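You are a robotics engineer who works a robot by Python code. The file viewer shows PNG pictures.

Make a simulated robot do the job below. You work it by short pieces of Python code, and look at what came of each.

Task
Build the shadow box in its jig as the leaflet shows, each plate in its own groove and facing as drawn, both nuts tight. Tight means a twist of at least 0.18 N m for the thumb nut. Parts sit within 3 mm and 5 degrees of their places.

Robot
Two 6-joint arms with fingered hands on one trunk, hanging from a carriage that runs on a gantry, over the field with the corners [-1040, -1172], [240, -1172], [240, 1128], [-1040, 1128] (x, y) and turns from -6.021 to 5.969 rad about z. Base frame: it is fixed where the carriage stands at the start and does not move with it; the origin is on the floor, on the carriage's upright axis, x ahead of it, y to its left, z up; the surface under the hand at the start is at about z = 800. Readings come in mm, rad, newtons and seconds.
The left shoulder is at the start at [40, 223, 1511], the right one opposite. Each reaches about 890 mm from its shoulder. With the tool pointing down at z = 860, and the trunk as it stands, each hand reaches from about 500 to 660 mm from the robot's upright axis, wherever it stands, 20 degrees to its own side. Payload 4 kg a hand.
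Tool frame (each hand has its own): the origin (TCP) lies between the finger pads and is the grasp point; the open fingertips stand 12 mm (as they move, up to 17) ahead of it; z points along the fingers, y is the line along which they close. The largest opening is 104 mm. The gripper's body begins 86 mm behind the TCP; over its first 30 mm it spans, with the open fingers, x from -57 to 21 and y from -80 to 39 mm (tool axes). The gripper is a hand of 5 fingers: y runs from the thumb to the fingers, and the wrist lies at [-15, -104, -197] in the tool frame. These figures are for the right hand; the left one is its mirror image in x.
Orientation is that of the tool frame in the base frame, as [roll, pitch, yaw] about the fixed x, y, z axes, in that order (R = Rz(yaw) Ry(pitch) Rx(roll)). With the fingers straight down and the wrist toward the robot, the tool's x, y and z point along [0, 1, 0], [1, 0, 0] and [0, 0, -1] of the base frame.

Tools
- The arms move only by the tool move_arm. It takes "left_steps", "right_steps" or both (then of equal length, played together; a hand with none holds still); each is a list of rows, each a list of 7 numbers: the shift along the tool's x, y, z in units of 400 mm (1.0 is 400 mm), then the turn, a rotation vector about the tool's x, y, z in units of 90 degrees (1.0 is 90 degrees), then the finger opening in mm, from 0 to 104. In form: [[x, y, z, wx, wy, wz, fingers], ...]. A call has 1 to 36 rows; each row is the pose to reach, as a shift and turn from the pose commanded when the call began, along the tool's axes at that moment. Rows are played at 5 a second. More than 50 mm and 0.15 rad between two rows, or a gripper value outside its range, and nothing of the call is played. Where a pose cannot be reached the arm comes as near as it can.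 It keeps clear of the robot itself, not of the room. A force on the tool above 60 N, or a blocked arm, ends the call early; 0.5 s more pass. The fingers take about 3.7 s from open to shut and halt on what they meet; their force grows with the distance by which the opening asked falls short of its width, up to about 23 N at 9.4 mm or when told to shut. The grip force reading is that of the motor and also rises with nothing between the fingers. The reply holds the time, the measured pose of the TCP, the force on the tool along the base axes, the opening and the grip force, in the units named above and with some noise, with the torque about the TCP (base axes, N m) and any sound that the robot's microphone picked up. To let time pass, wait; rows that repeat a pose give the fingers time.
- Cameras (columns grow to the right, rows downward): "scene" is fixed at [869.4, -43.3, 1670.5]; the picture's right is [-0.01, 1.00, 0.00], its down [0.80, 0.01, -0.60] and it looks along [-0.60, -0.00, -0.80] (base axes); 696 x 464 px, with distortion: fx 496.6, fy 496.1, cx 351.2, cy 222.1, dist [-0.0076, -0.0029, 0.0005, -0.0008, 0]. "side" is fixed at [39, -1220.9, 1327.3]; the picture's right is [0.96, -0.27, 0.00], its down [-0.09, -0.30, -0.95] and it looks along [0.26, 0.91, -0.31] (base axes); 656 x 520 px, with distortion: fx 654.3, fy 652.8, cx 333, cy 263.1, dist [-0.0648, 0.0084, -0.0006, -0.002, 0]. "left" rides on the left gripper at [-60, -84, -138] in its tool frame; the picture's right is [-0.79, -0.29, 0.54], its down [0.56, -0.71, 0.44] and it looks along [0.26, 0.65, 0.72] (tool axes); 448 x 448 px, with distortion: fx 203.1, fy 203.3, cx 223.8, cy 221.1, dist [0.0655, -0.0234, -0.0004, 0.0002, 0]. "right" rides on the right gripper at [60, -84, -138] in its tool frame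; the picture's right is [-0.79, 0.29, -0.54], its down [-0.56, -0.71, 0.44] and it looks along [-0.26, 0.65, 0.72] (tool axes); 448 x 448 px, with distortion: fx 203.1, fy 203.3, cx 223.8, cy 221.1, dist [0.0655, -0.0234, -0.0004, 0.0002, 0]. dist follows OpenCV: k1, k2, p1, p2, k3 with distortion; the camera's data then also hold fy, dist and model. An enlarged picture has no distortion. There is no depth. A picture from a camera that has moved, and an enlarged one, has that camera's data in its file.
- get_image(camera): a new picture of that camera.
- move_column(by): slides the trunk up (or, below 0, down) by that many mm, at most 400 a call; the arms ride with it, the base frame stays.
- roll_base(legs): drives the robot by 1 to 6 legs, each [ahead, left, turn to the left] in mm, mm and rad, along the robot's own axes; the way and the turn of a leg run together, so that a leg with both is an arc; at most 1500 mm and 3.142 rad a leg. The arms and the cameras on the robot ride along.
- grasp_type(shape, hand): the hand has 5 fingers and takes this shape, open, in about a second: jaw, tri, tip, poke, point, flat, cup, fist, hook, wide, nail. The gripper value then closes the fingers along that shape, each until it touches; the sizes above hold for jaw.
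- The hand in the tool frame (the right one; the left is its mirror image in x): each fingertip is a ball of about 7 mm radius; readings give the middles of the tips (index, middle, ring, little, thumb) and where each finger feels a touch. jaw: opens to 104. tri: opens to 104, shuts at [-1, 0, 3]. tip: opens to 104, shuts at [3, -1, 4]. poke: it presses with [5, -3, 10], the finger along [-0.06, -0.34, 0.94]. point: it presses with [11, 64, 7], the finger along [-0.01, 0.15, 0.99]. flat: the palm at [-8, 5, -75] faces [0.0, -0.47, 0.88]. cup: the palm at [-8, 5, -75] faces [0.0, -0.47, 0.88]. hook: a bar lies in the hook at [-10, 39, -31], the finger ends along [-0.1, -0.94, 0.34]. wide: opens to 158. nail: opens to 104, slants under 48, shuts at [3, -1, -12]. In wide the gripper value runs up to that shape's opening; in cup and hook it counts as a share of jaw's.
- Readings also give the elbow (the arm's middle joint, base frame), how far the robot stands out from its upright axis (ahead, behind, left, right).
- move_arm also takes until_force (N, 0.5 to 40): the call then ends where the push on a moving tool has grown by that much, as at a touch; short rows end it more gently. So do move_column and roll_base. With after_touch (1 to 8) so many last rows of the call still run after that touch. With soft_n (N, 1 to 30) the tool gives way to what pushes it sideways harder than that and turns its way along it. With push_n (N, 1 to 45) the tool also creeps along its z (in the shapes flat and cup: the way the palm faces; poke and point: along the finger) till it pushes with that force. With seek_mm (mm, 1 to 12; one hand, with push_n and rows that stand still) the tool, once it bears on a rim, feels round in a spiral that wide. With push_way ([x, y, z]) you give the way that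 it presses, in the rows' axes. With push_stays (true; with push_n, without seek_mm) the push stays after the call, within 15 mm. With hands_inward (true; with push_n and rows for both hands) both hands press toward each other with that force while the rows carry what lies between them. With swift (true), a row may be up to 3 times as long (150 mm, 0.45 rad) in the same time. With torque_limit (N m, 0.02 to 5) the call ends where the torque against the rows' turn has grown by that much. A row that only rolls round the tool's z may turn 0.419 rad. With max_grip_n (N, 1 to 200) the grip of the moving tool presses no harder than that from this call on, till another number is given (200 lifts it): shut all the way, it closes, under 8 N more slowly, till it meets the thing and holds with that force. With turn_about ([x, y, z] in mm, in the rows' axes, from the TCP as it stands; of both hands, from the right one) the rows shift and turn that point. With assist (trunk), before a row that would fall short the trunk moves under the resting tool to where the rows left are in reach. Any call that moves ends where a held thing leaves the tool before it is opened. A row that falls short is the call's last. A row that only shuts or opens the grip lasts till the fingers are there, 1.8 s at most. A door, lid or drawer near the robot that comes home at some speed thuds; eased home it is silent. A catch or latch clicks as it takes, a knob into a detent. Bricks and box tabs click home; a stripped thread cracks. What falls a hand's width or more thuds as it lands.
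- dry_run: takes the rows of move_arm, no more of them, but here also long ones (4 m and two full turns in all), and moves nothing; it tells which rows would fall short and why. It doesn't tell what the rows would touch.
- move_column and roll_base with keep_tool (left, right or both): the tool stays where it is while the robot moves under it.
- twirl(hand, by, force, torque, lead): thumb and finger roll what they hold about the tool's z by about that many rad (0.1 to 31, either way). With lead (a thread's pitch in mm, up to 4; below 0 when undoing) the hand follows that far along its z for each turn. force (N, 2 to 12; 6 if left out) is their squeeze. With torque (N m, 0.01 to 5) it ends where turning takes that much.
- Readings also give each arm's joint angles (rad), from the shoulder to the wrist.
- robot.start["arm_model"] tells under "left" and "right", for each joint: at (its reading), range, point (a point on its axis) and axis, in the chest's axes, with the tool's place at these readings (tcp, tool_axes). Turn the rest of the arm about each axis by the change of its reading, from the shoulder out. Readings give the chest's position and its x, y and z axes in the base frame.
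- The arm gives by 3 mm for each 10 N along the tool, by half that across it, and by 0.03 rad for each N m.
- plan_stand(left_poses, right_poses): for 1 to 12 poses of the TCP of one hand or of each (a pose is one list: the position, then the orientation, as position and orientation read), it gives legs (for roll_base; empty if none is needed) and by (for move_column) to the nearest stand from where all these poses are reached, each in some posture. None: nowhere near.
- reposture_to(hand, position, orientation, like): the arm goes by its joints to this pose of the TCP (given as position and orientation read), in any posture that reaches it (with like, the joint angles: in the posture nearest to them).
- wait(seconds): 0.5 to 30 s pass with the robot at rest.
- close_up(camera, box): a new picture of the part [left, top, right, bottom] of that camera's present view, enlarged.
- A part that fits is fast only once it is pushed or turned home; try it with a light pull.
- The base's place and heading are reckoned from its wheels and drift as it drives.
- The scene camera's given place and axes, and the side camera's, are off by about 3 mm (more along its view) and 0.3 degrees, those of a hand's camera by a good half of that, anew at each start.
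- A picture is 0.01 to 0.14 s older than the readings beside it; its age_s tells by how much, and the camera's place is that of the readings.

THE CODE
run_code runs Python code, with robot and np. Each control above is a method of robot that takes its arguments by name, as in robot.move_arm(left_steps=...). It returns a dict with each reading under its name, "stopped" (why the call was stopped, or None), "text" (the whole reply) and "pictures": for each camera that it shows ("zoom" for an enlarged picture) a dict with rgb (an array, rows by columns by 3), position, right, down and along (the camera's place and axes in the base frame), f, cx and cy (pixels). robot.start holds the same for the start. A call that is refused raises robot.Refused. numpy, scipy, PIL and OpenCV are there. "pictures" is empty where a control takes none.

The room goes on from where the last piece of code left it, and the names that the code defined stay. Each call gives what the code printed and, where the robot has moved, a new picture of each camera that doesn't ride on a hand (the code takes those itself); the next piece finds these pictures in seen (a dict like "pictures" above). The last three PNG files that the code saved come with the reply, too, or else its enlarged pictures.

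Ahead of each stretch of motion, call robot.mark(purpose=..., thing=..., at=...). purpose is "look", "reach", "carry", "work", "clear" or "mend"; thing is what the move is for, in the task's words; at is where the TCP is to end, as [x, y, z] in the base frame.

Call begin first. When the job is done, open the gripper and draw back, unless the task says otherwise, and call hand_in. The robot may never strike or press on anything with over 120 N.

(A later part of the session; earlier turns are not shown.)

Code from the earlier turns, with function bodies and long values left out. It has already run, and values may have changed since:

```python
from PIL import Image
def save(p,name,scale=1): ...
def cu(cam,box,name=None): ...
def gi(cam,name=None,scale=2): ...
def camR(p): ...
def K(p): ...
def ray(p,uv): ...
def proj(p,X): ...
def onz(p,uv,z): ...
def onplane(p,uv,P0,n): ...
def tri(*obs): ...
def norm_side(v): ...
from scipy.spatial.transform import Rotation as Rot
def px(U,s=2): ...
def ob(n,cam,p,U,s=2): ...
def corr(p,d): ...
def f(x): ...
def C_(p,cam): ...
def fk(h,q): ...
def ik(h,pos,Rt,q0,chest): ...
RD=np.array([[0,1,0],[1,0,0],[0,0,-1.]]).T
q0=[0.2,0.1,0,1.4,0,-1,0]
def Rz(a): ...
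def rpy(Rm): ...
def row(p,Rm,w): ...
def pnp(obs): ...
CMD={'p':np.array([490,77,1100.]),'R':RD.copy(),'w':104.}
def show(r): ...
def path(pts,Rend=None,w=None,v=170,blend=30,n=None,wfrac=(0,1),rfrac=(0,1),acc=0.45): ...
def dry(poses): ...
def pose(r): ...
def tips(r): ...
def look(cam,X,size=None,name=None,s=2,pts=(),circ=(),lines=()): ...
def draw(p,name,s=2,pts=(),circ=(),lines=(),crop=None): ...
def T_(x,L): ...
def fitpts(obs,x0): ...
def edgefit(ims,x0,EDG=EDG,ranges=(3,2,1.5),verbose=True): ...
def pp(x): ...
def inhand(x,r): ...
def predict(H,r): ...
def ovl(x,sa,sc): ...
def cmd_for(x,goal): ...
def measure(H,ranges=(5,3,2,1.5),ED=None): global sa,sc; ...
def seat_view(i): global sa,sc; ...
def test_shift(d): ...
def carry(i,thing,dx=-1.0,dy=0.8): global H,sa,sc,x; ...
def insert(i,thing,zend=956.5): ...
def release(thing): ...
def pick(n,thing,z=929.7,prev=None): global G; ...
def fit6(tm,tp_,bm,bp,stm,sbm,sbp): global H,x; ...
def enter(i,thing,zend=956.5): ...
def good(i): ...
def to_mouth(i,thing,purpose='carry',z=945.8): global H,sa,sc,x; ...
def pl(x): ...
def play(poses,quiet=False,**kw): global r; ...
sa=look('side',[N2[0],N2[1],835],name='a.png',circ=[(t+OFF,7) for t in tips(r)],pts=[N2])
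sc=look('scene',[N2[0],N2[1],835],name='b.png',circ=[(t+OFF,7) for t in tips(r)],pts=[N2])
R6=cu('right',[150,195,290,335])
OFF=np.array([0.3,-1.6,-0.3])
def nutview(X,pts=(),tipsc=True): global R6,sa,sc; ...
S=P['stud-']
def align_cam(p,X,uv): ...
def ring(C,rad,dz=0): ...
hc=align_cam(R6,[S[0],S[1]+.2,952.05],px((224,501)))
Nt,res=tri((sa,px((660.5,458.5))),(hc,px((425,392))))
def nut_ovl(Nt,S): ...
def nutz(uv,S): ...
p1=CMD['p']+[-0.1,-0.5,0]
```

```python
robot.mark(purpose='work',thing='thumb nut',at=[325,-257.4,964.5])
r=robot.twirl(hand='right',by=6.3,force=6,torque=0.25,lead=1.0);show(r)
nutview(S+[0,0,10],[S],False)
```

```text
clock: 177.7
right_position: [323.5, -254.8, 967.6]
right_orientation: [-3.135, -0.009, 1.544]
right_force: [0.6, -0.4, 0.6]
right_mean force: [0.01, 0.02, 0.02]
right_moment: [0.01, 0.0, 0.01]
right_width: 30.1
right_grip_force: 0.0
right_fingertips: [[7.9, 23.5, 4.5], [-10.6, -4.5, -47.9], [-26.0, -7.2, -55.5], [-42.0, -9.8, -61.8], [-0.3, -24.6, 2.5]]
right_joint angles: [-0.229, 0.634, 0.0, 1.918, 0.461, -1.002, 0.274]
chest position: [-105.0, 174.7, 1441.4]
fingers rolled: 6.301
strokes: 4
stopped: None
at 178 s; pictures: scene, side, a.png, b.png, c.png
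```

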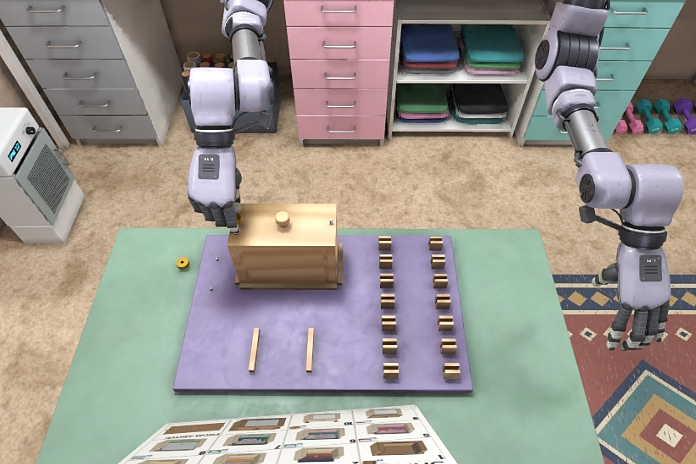

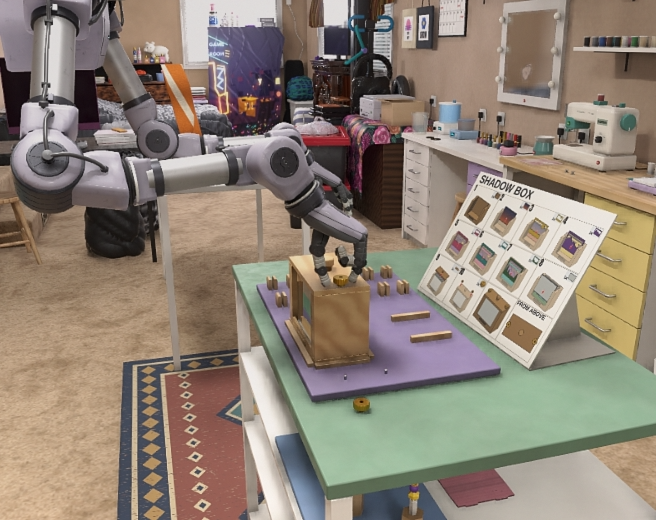

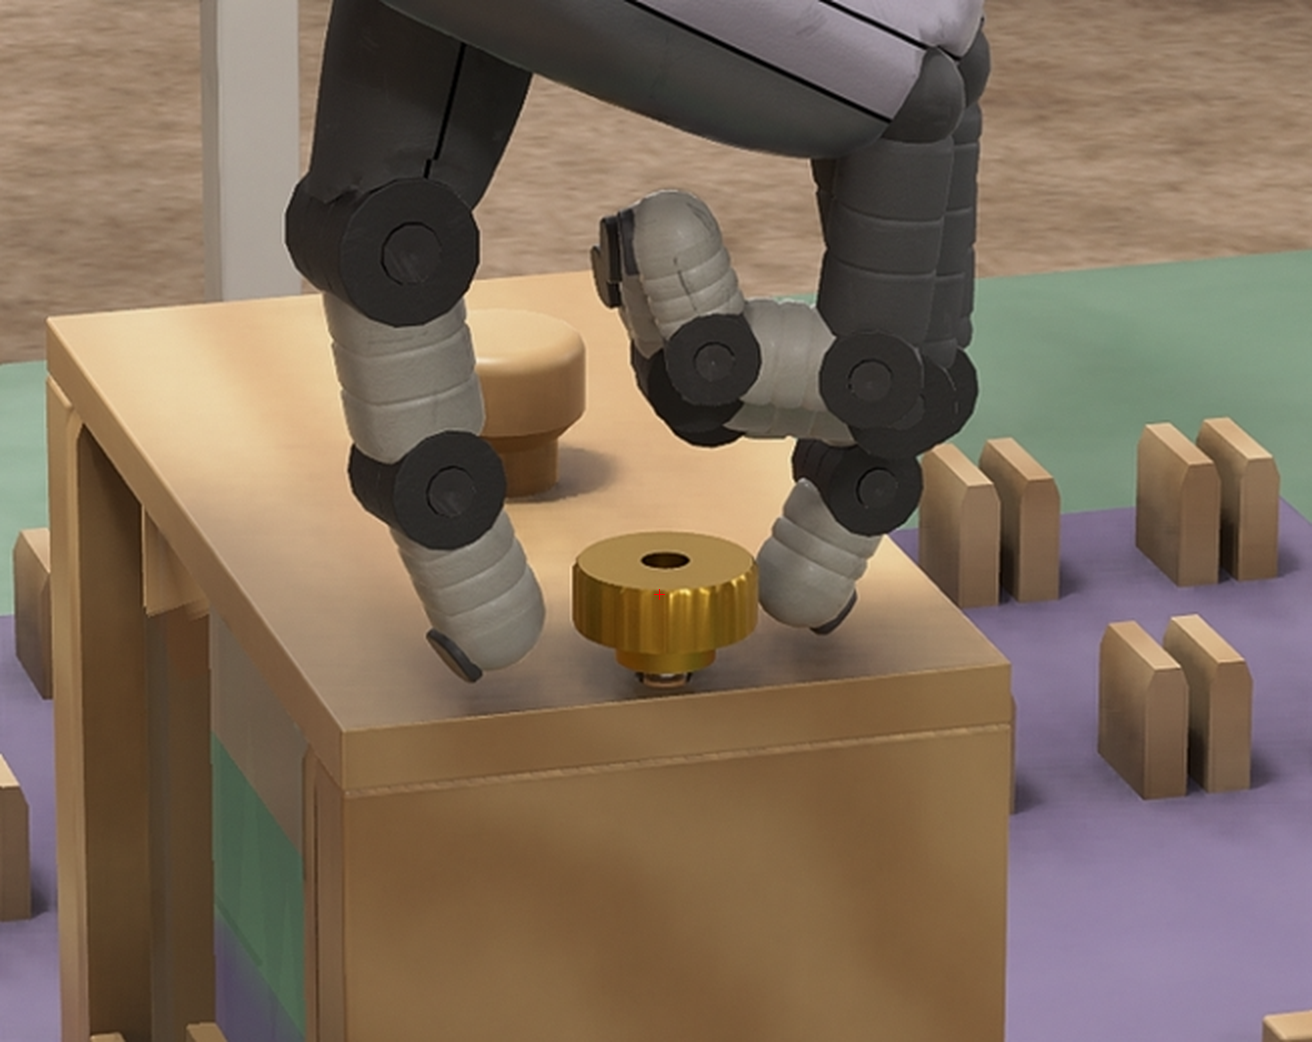

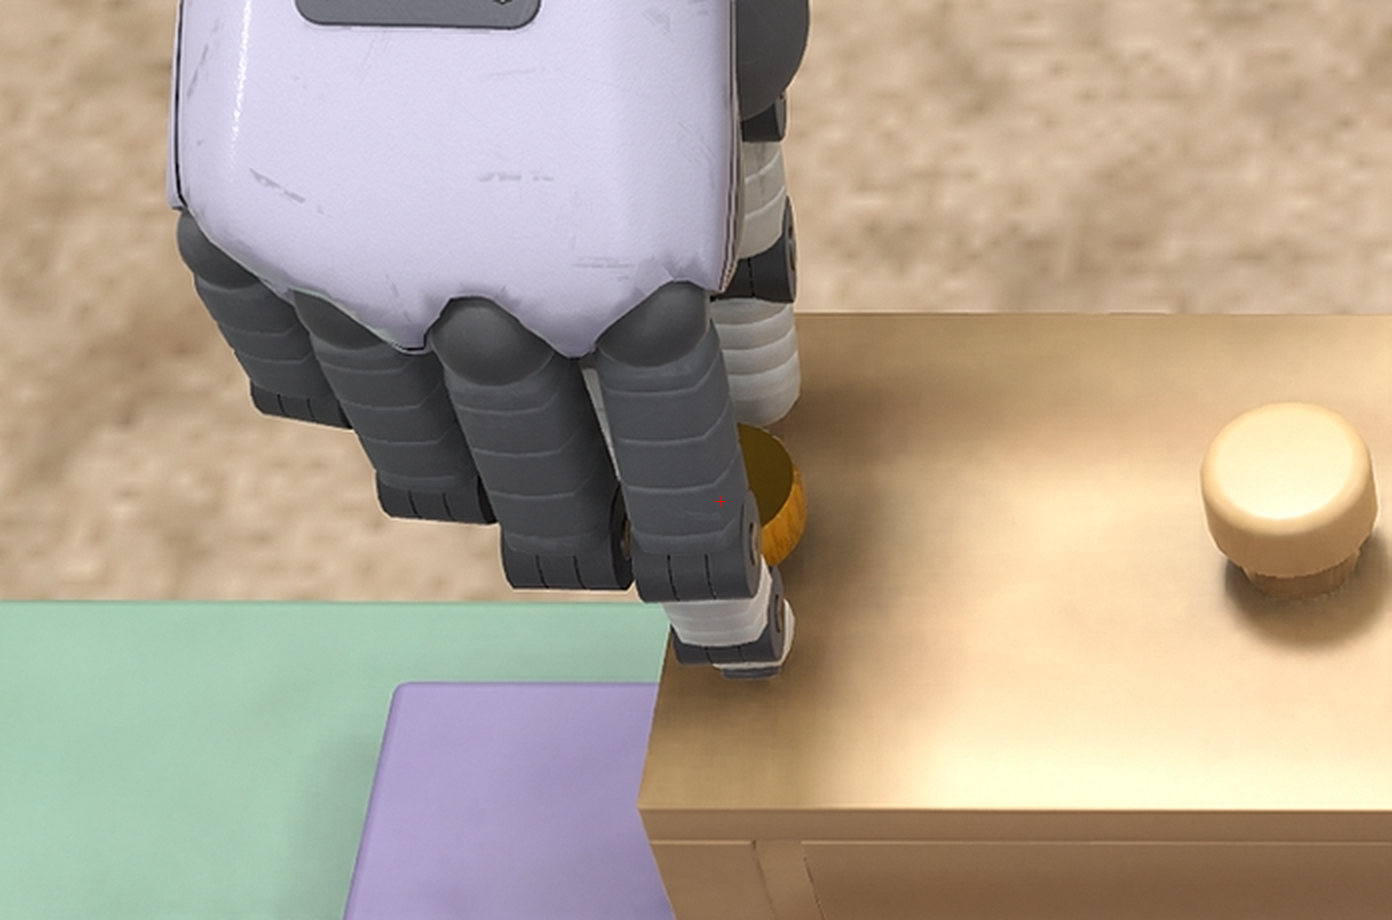

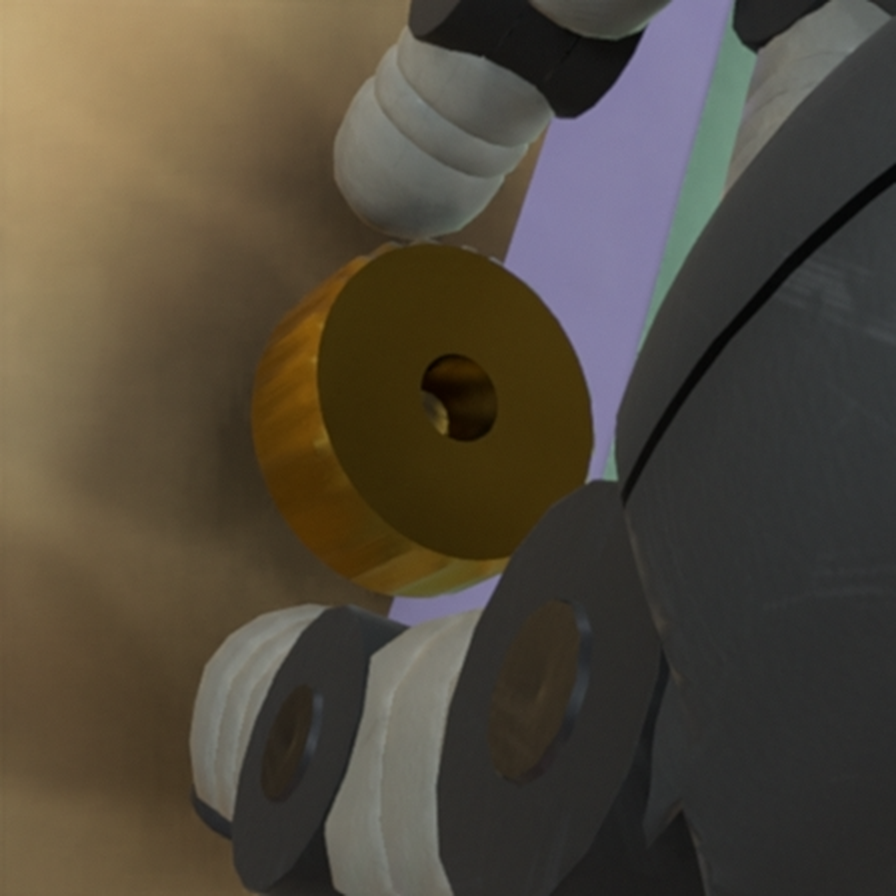

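```python
print(nutz((665,560.5),S))
def resync():
    p_,R_=pose(r);CMD['p']=p_+OFF;CMD['R']=R_;CMD['w']=r['right_width']
resync()
robot.mark(purpose='work',thing='thumb nut',at=[325,-257.4,964.5])
play([(CMD['p']+[1.2,-1.2,0.3],CMD['R'],30)],max_grip_n=200,quiet=True)
r=robot.twirl(hand='right',by=24,force=6,torque=0.25,lead=1.0);show(r)
nutview(S+[0,0,10],[S],False)
```

```text
[ 326.16 -255.15  969.37]
clock: 236.6
right_position: [315.4, -254.9, 966.0]
right_orientation: [3.133, -0.032, 0.022]
right_force: [-0.6, 0.3, -0.8]
right_mean force: [-1.51, 0.43, 0.39]
right_moment: [0.01, 0.01, -0.04]
right_width: 28.8
right_grip_force: 0.1
right_fingertips: [[7.3, 20.9, 3.8], [-9.6, -4.1, -46.7], [-25.3, -7.0, -56.2], [-42.0, -9.8, -61.8], [-0.3, -22.8, 3.1]]
right_joint angles: [0.063, 0.155, 0.0, 1.672, -0.503, -1.67, 1.487]
chest position: [-105.0, 174.7, 1441.4]
fingers rolled: 14.434
strokes: 7
stopped: None
at 237 s; pictures: scene, side, a.png, b.png, c.png
```

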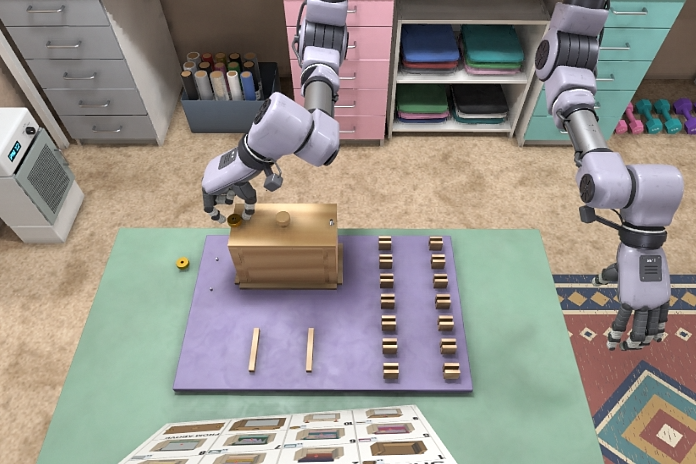

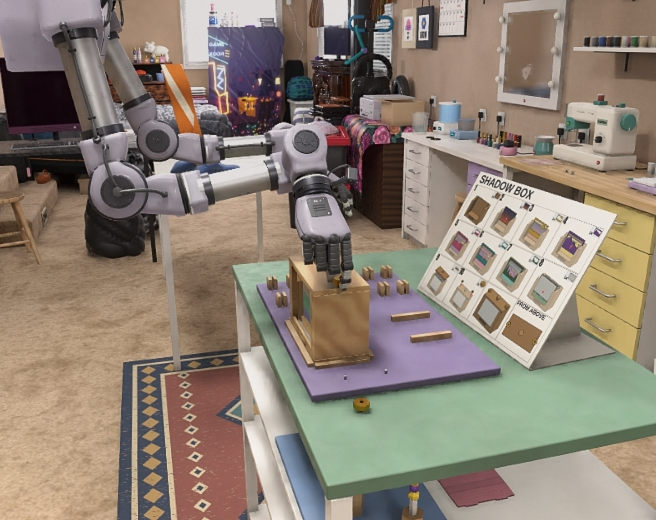

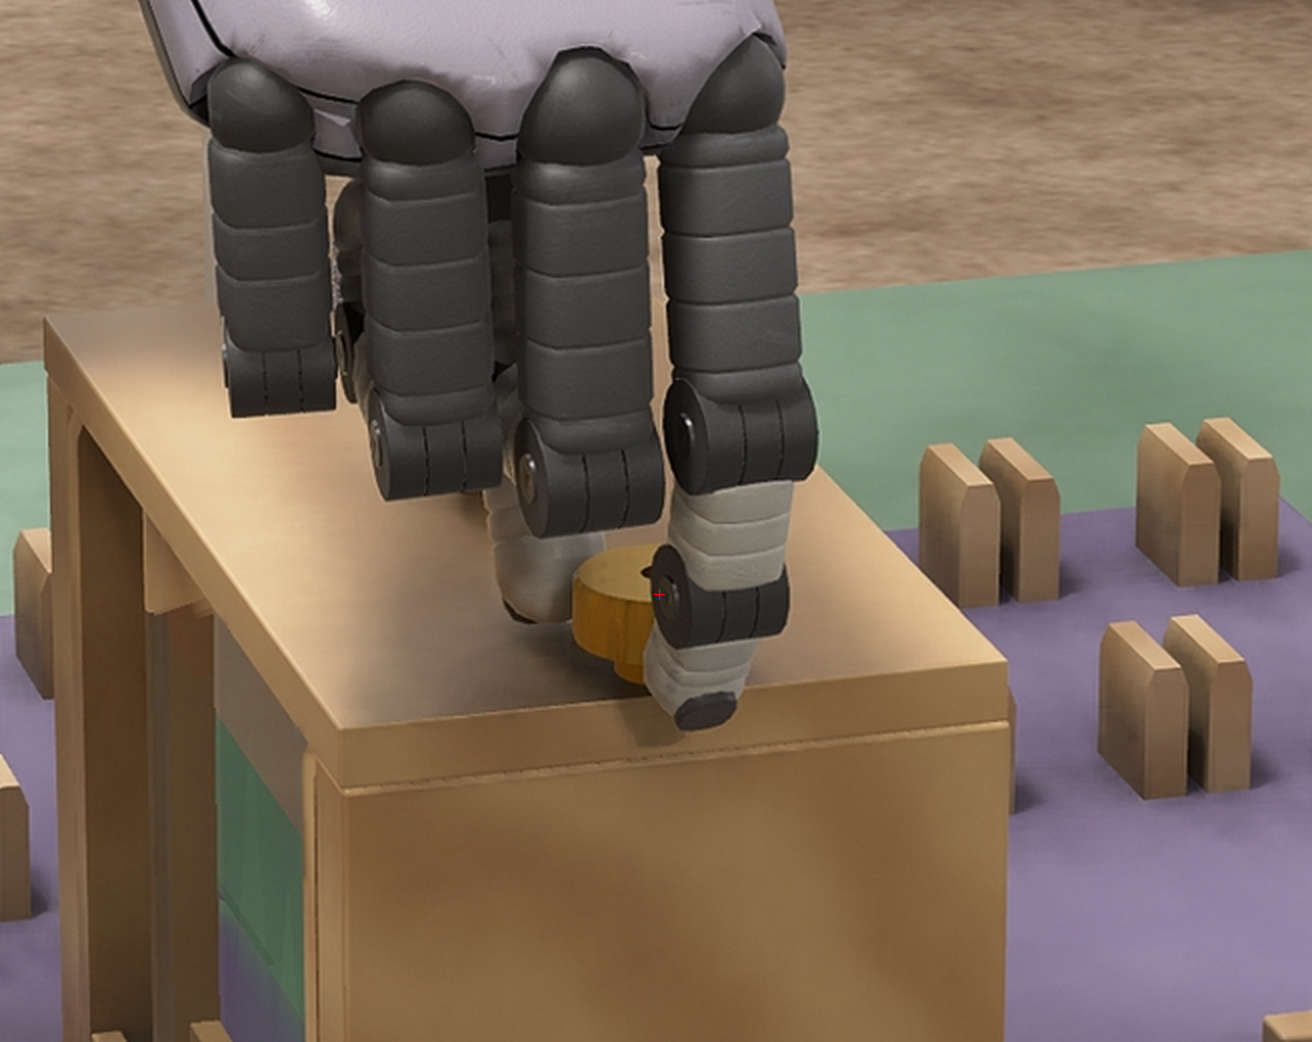

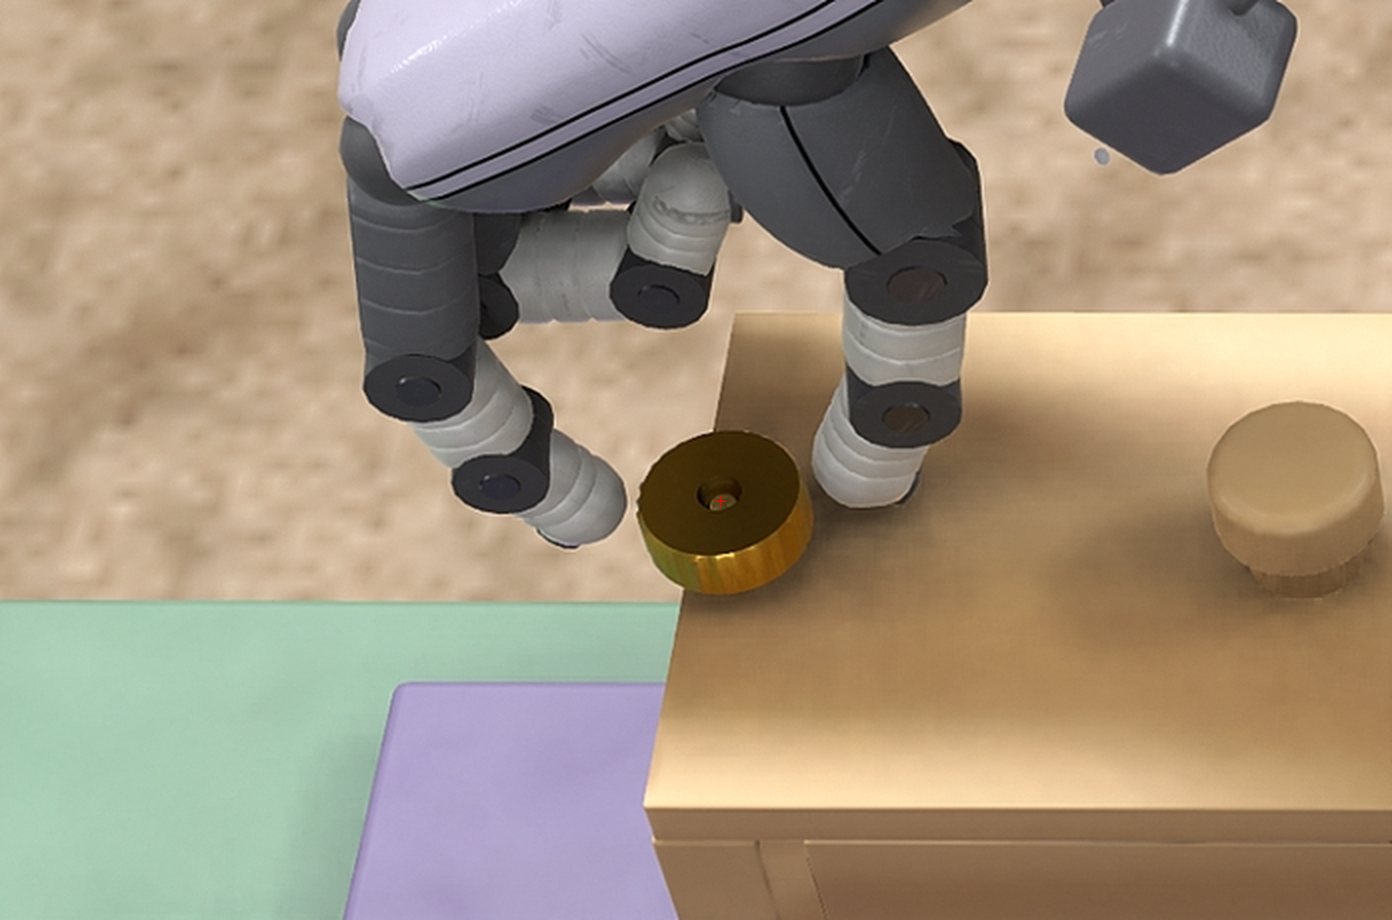

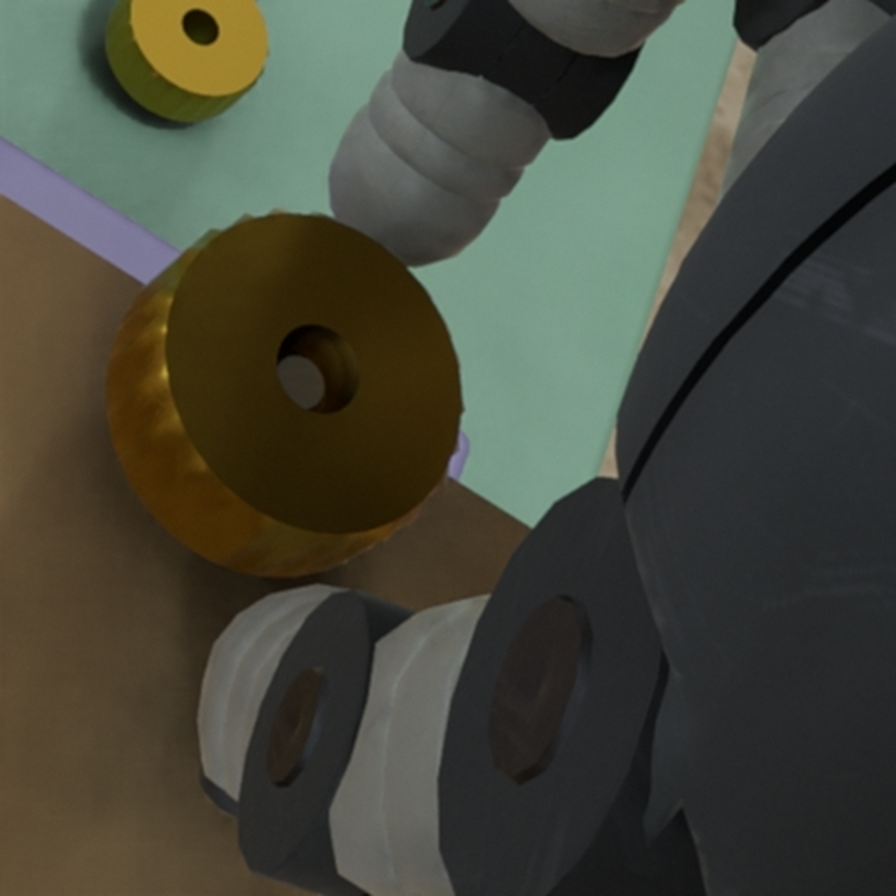

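```python
print([k for k in r.keys()]);print(r['text'].split('\n')[-4:])
Nt,res=tri((sa,px((665,572.5))),(sc,px((719,494))));print(Nt,res)
print(tips(r)+OFF)
th=tri((sa,px((550,565))),(sc,px((865,455))));ix=tri((sa,px((694,668))),(sc,px((583,501))));print(th,ix)
for yw in (1.7,1.5,1.2,0,-1.2,-1.55,-1.8):
    print(yw,ik('right',np.array([325,-255,965]),Rz(yw)@RD,q0,np.array(r['chest position']))[:2])
cu('side',[275,240,385,375],'a.png');
```

```text
['stopped', 'text', 'clock', 'left_position', 'left_orientation', 'left_force', 'left_mean force', 'left_moment', 'left_width', 'left_grip_force', 'left_shape', 'left_fingertips', 'left_joint angles', 'left_elbow', 'right_position', 'right_orientation', 'right_force', 'right_mean force', 'right_moment', 'right_width', 'right_grip_force', 'right_shape', 'right_fingertips', 'right_joint angles', 'right_elbow', 'trunk travel left (down, up)', 'robot x, y, heading', 'stands out', 'chest position', 'chest axes', 'fingers rolled', 'strokes', 'pictures']
['chest position: [-105.0, 174.7, 1441.4]', 'chest axes: [[1.0, 0.0008, 0.0], [-0.0008, 1.0, 0.0], [0.0, 0.0, 1.0]]', 'fingers rolled: 14.434', 'strokes: 7']
[ 326.34 -254.37  967.36] [0.05 0.05]
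[[ 323.57 -277.26  962.32]
 [ 304.52 -252.24 1012.03]
 [ 288.46 -249.61 1021.  ]
 [ 271.53 -247.14 1026.04]
 [ 315.   -233.74  962.4 ]]
(array([ 315.36, -234.45,  962.8 ]), array([0.21, 0.21])) (array([ 323.66, -276.75,  961.73]), array([0.25, 0.25]))
1.7 (array([ 0.32,  0.62,  0.  ,  1.34,  1.24, -1.83, -1.7 ]), np.float64(4.2799613083511726e-13))
1.5 (array([ 0.23,  0.68,  0.  ,  1.43,  1.31, -1.68, -1.52]), np.float64(1.800001837163631e-13))
1.2 (array([ 0.1 ,  0.75,  0.  ,  1.56,  1.35, -1.43, -1.23]), np.float64(2.1478501008279456e-13))
0 (array([-0.23,  0.64,  0.  ,  1.91,  0.47, -0.98,  0.24]), np.float64(9.65540771441155e-13))
-1.2 (array([ 0.01,  0.2 ,  0.  ,  1.74, -0.41, -1.51,  1.2 ]), np.float64(3.282118004571996e-13))
-1.55 (array([ 0.11,  0.15,  0.  ,  1.61, -0.5 , -1.69,  1.47]), np.float64(3.5431941924923613e-13))
-1.8 (array([ 0.19,  0.13,  0.  ,  1.52, -0.52, -1.81,  1.67]), np.float64(3.643076272122894e-11))
at 237 s; pictures: a.png
```

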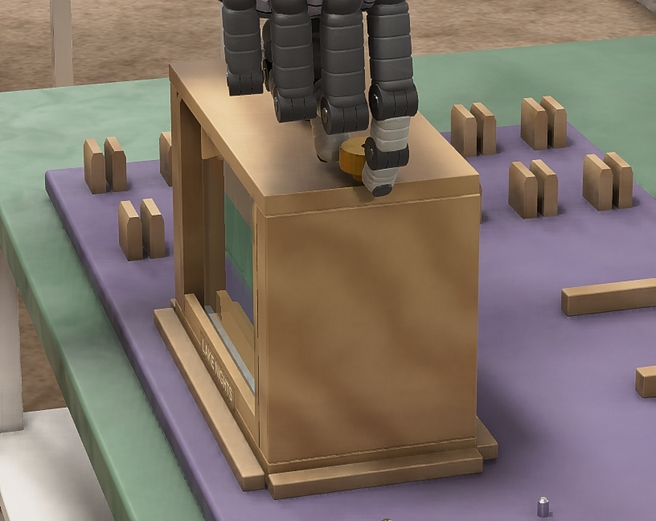

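```python
resync()
CN=np.array([3.1,-0.9,0])
def yaw_now(): 
    M=CMD['R']@RD.T;return np.arctan2(M[1,0],M[0,0])
def npose(A,yw,z,w):
    Rm=Rz(yw)@RD;p=np.array([A[0],A[1],z])-Rm@CN;return (p,Rm,w)
def windback(A,y1,z,step=0.15,w=37):
    y0=yaw_now();n=int(np.ceil(abs(y1-y0)/(step*0.97)))+1
    us=np.r_[0.4,0.4+np.arange(1,n-1),n-1]/(n-1)
    p0,R0,_=npose(A,y0,z,w);dp=CMD['p']-p0;dr=Rot.from_matrix(CMD['R']@R0.T).as_rotvec();out=[]
    for k,u in enumerate(us):
        p,Rm,_=npose(A,y0+(y1-y0)*u,z,w);f_=max(0,1-(k+1)/4)
        out.append((p+dp*f_,Rot.from_rotvec(dr*f_).as_matrix()@Rm,w))
    return out
def stroke(A,y1,step,lead=1.0):
    y0=yaw_now();z0=CMD['p'][2];n=int(np.ceil(abs(y1-y0)/step))+1
    us=np.r_[0.4,0.4+np.arange(1,n-1),n-1]/(n-1)
    return [npose(A,y0+(y1-y0)*u,z0+lead*(y1-y0)*u/(2*np.pi),0) for u in us]
def playt(ps,**kw):
    global r
    r=robot.move_arm(right_steps=[row(*p) for p in ps],**kw)
    CMD['p'],CMD['R'],CMD['w']=np.array(ps[-1][0],float),ps[-1][1],ps[-1][2]
    if r['stopped']: resync();CMD['w']=ps[-1][2]
    show(r)
    p_,R_=pose(r);M=np.array(r['right_moment'])+np.cross(-(R_@CN)/1000,r['right_force']);print('torque about nut axis',round(M[2],3),'yaw',round(yaw_now(),3),'cmd',CMD['p'],'read',p_+OFF)
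A=Nt.copy()
ps=windback(A,1.4,Nt[2]-1.0);ps.append((ps[-1][0],ps[-1][1],0));dry(ps)
robot.mark(purpose='work',thing='thumb nut',at=ps[-1][0].tolist())
playt(ps[:-1])
nutview(S+[0,0,10],[Nt],True)
```

```text
every row is in reach
right fingertips at the last pose, as now bent (base frame): [[325.0, -234.0, 963.0], [338.0, -260.0, 1014.0], [353.0, -266.0, 1023.0], [369.0, -271.0, 1029.0], [325.0, -277.0, 964.0]]
clock: 241.5
right_position: [328.8, -253.4, 967.0]
right_orientation: [3.141, -0.004, 2.97]
right_force: [-0.1, 0.5, 0.2]
right_moment: [0.02, 0.03, -0.02]
right_width: 37.2
right_grip_force: 0.2
right_fingertips: [[8.7, 24.6, 3.8], [-9.6, -4.1, -46.7], [-25.3, -7.0, -56.2], [-42.0, -9.8, -61.8], [-0.6, -26.4, 2.6]]
right_joint angles: [0.197, 0.698, 0.0, 1.47, 1.328, -1.604, -1.41]
right joints allow a turn about the tool's z of: [3.491, -0.524]
chest position: [-105.1, 174.7, 1441.4]
stopped: None
torque about nut axis -0.018 yaw 1.4 cmd [ 329.55 -254.01  966.36] read [ 329.1 -255.   966.7]
at 241 s; pictures: scene, side, a.png, b.png, c.png
```

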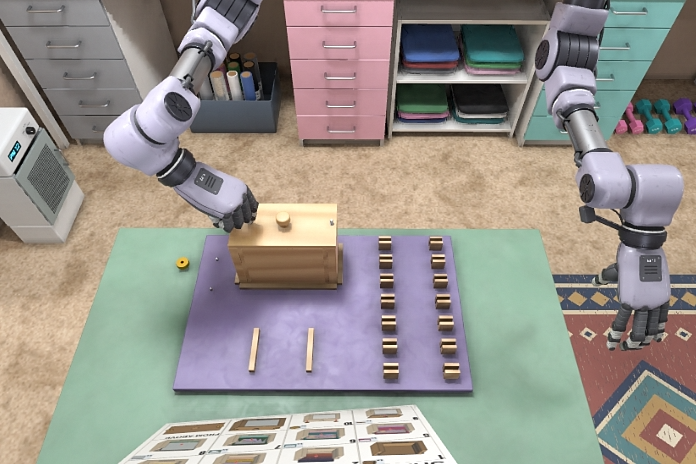

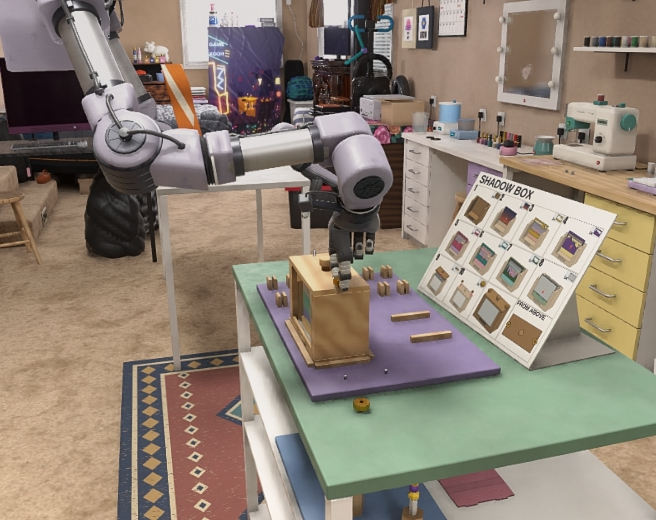

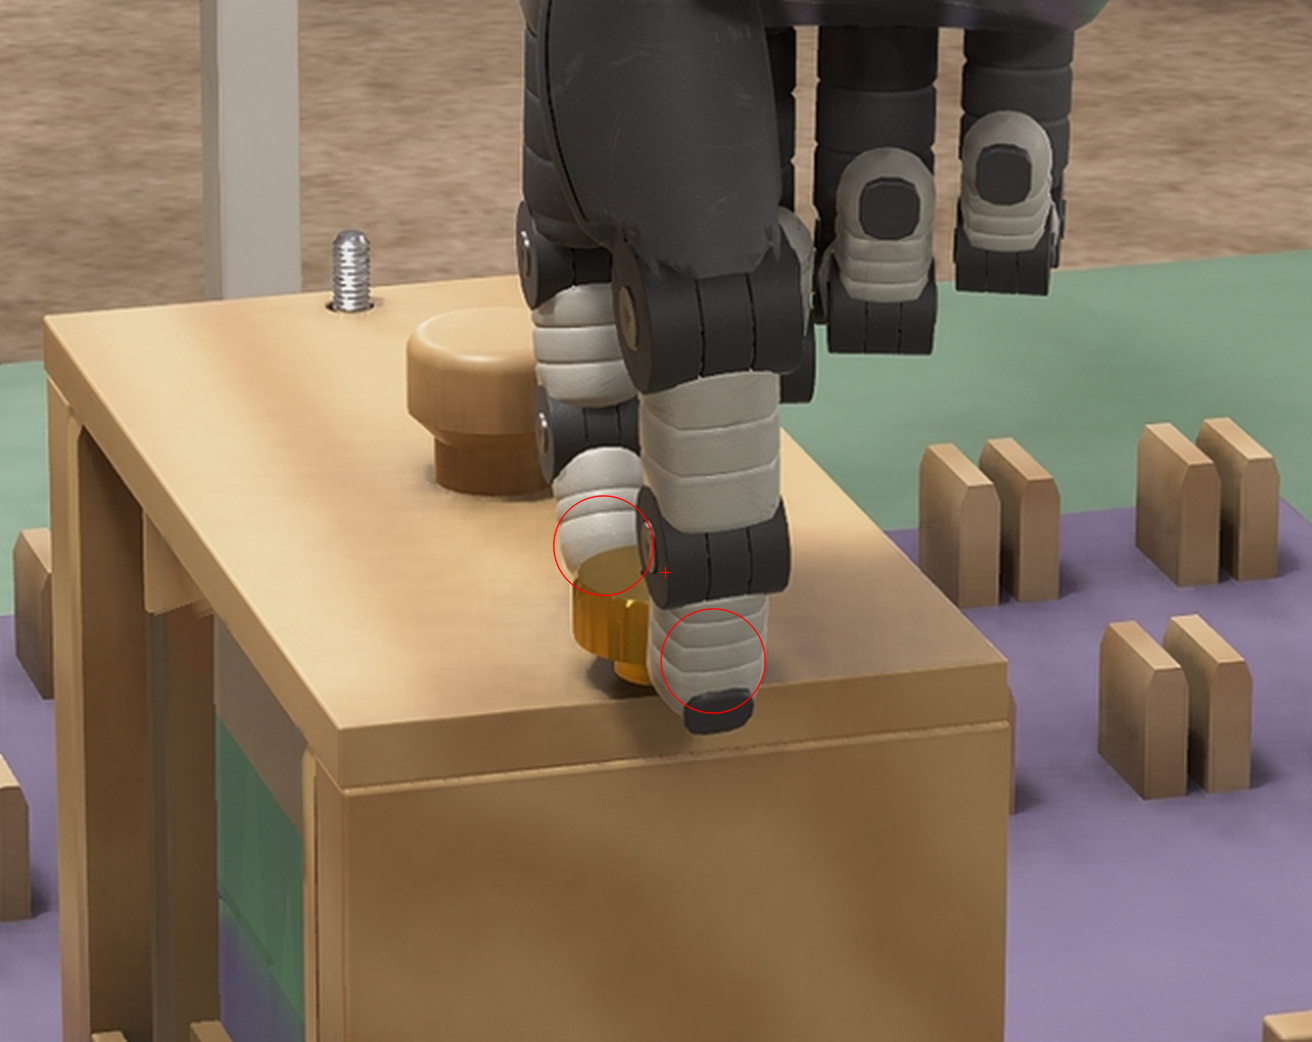

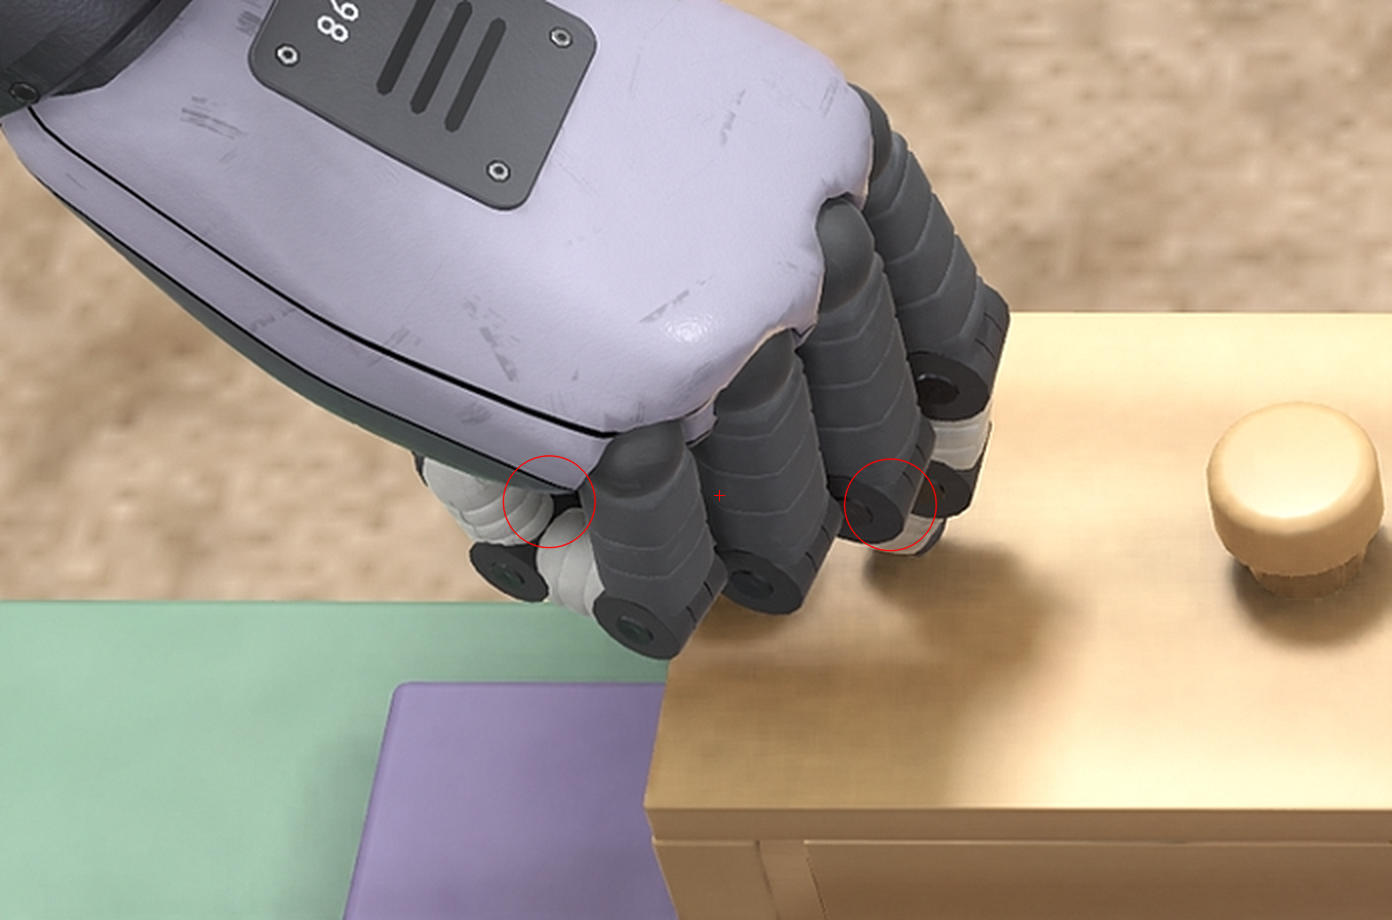

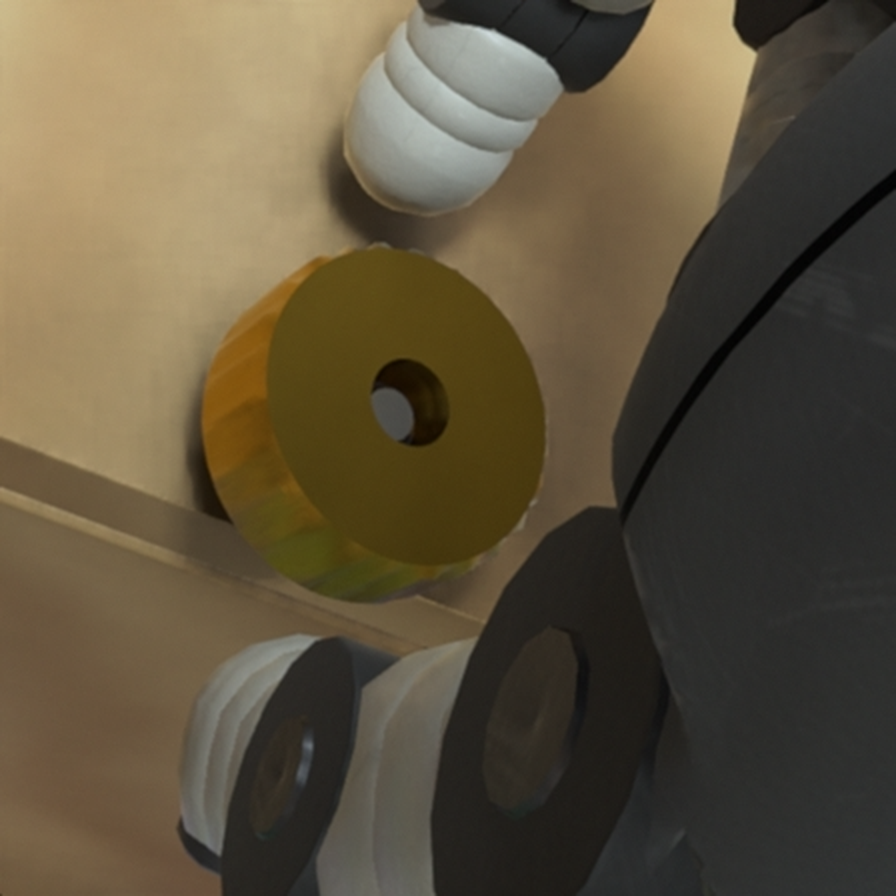

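```python
def shut(n): playt([(CMD['p'],CMD['R'],0)],max_grip_n=n)
shut(12)
playt(stroke(A,-1.6,0.14),torque_limit=0.15)
nutview(S+[0,0,10],[Nt],False)
```

```text
clock: 243.0
right_position: [328.6, -253.7, 966.7]
right_orientation: [3.141, -0.004, 2.97]
right_force: [-2.5, 0.9, 1.4]
right_mean force: [-0.71, -0.28, 0.08]
right_moment: [0.04, 0.02, 0.03]
right_width: 22.0
right_grip_force: 5.8
right_fingertips: [[7.1, 16.5, 4.3], [-10.2, -3.8, -52.1], [-25.7, -6.8, -59.8], [-41.7, -10.4, -65.6], [-1.4, -18.3, 2.5]]
right_touch: [[4.3, 13.1, 3.3], -, -, -, [-0.1, -13.2, 2.9]]
right_joint angles: [0.199, 0.698, 0.0, 1.466, 1.33, -1.604, -1.412]
right joints allow a turn about the tool's z of: [3.491, -0.524]
chest position: [-105.3, 174.7, 1441.4]
stopped: None
torque about nut axis 0.034 yaw 1.4 cmd [ 329.55 -254.01  966.36] read [ 328.9 -255.3  966.4]
clock: 248.1
right_position: [321.2, -254.7, 967.5]
right_orientation: [-3.141, 0.002, -0.025]
right_force: [0.2, 3.5, 0.1]
right_moment: [0.01, 0.02, 0.0]
right_width: 19.8
right_grip_force: 12.2
right_fingertips: [[7.6, 14.7, 3.7], [-10.3, -3.2, -58.2], [-27.3, -4.3, -65.4], [-43.3, -6.6, -71.0], [-0.2, -19.4, 3.0]]
right_touch: [[5.9, 11.4, 3.9], -, -, -, [-0.1, -13.4, 3.6]]
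right_joint angles: [0.12, 0.145, 0.0, 1.611, -0.51, -1.721, 1.497]
right joints allow a turn about the tool's z of: [0.524, -3.491]
chest position: [-105.1, 175.1, 1441.4]
stopped: None
torque about nut axis -0.011 yaw -1.6 cmd [ 323.22 -255.18  965.89] read [ 321.5 -256.3  967.2]
at 248 s; pictures: scene, side, a.png, b.png, c.png
```

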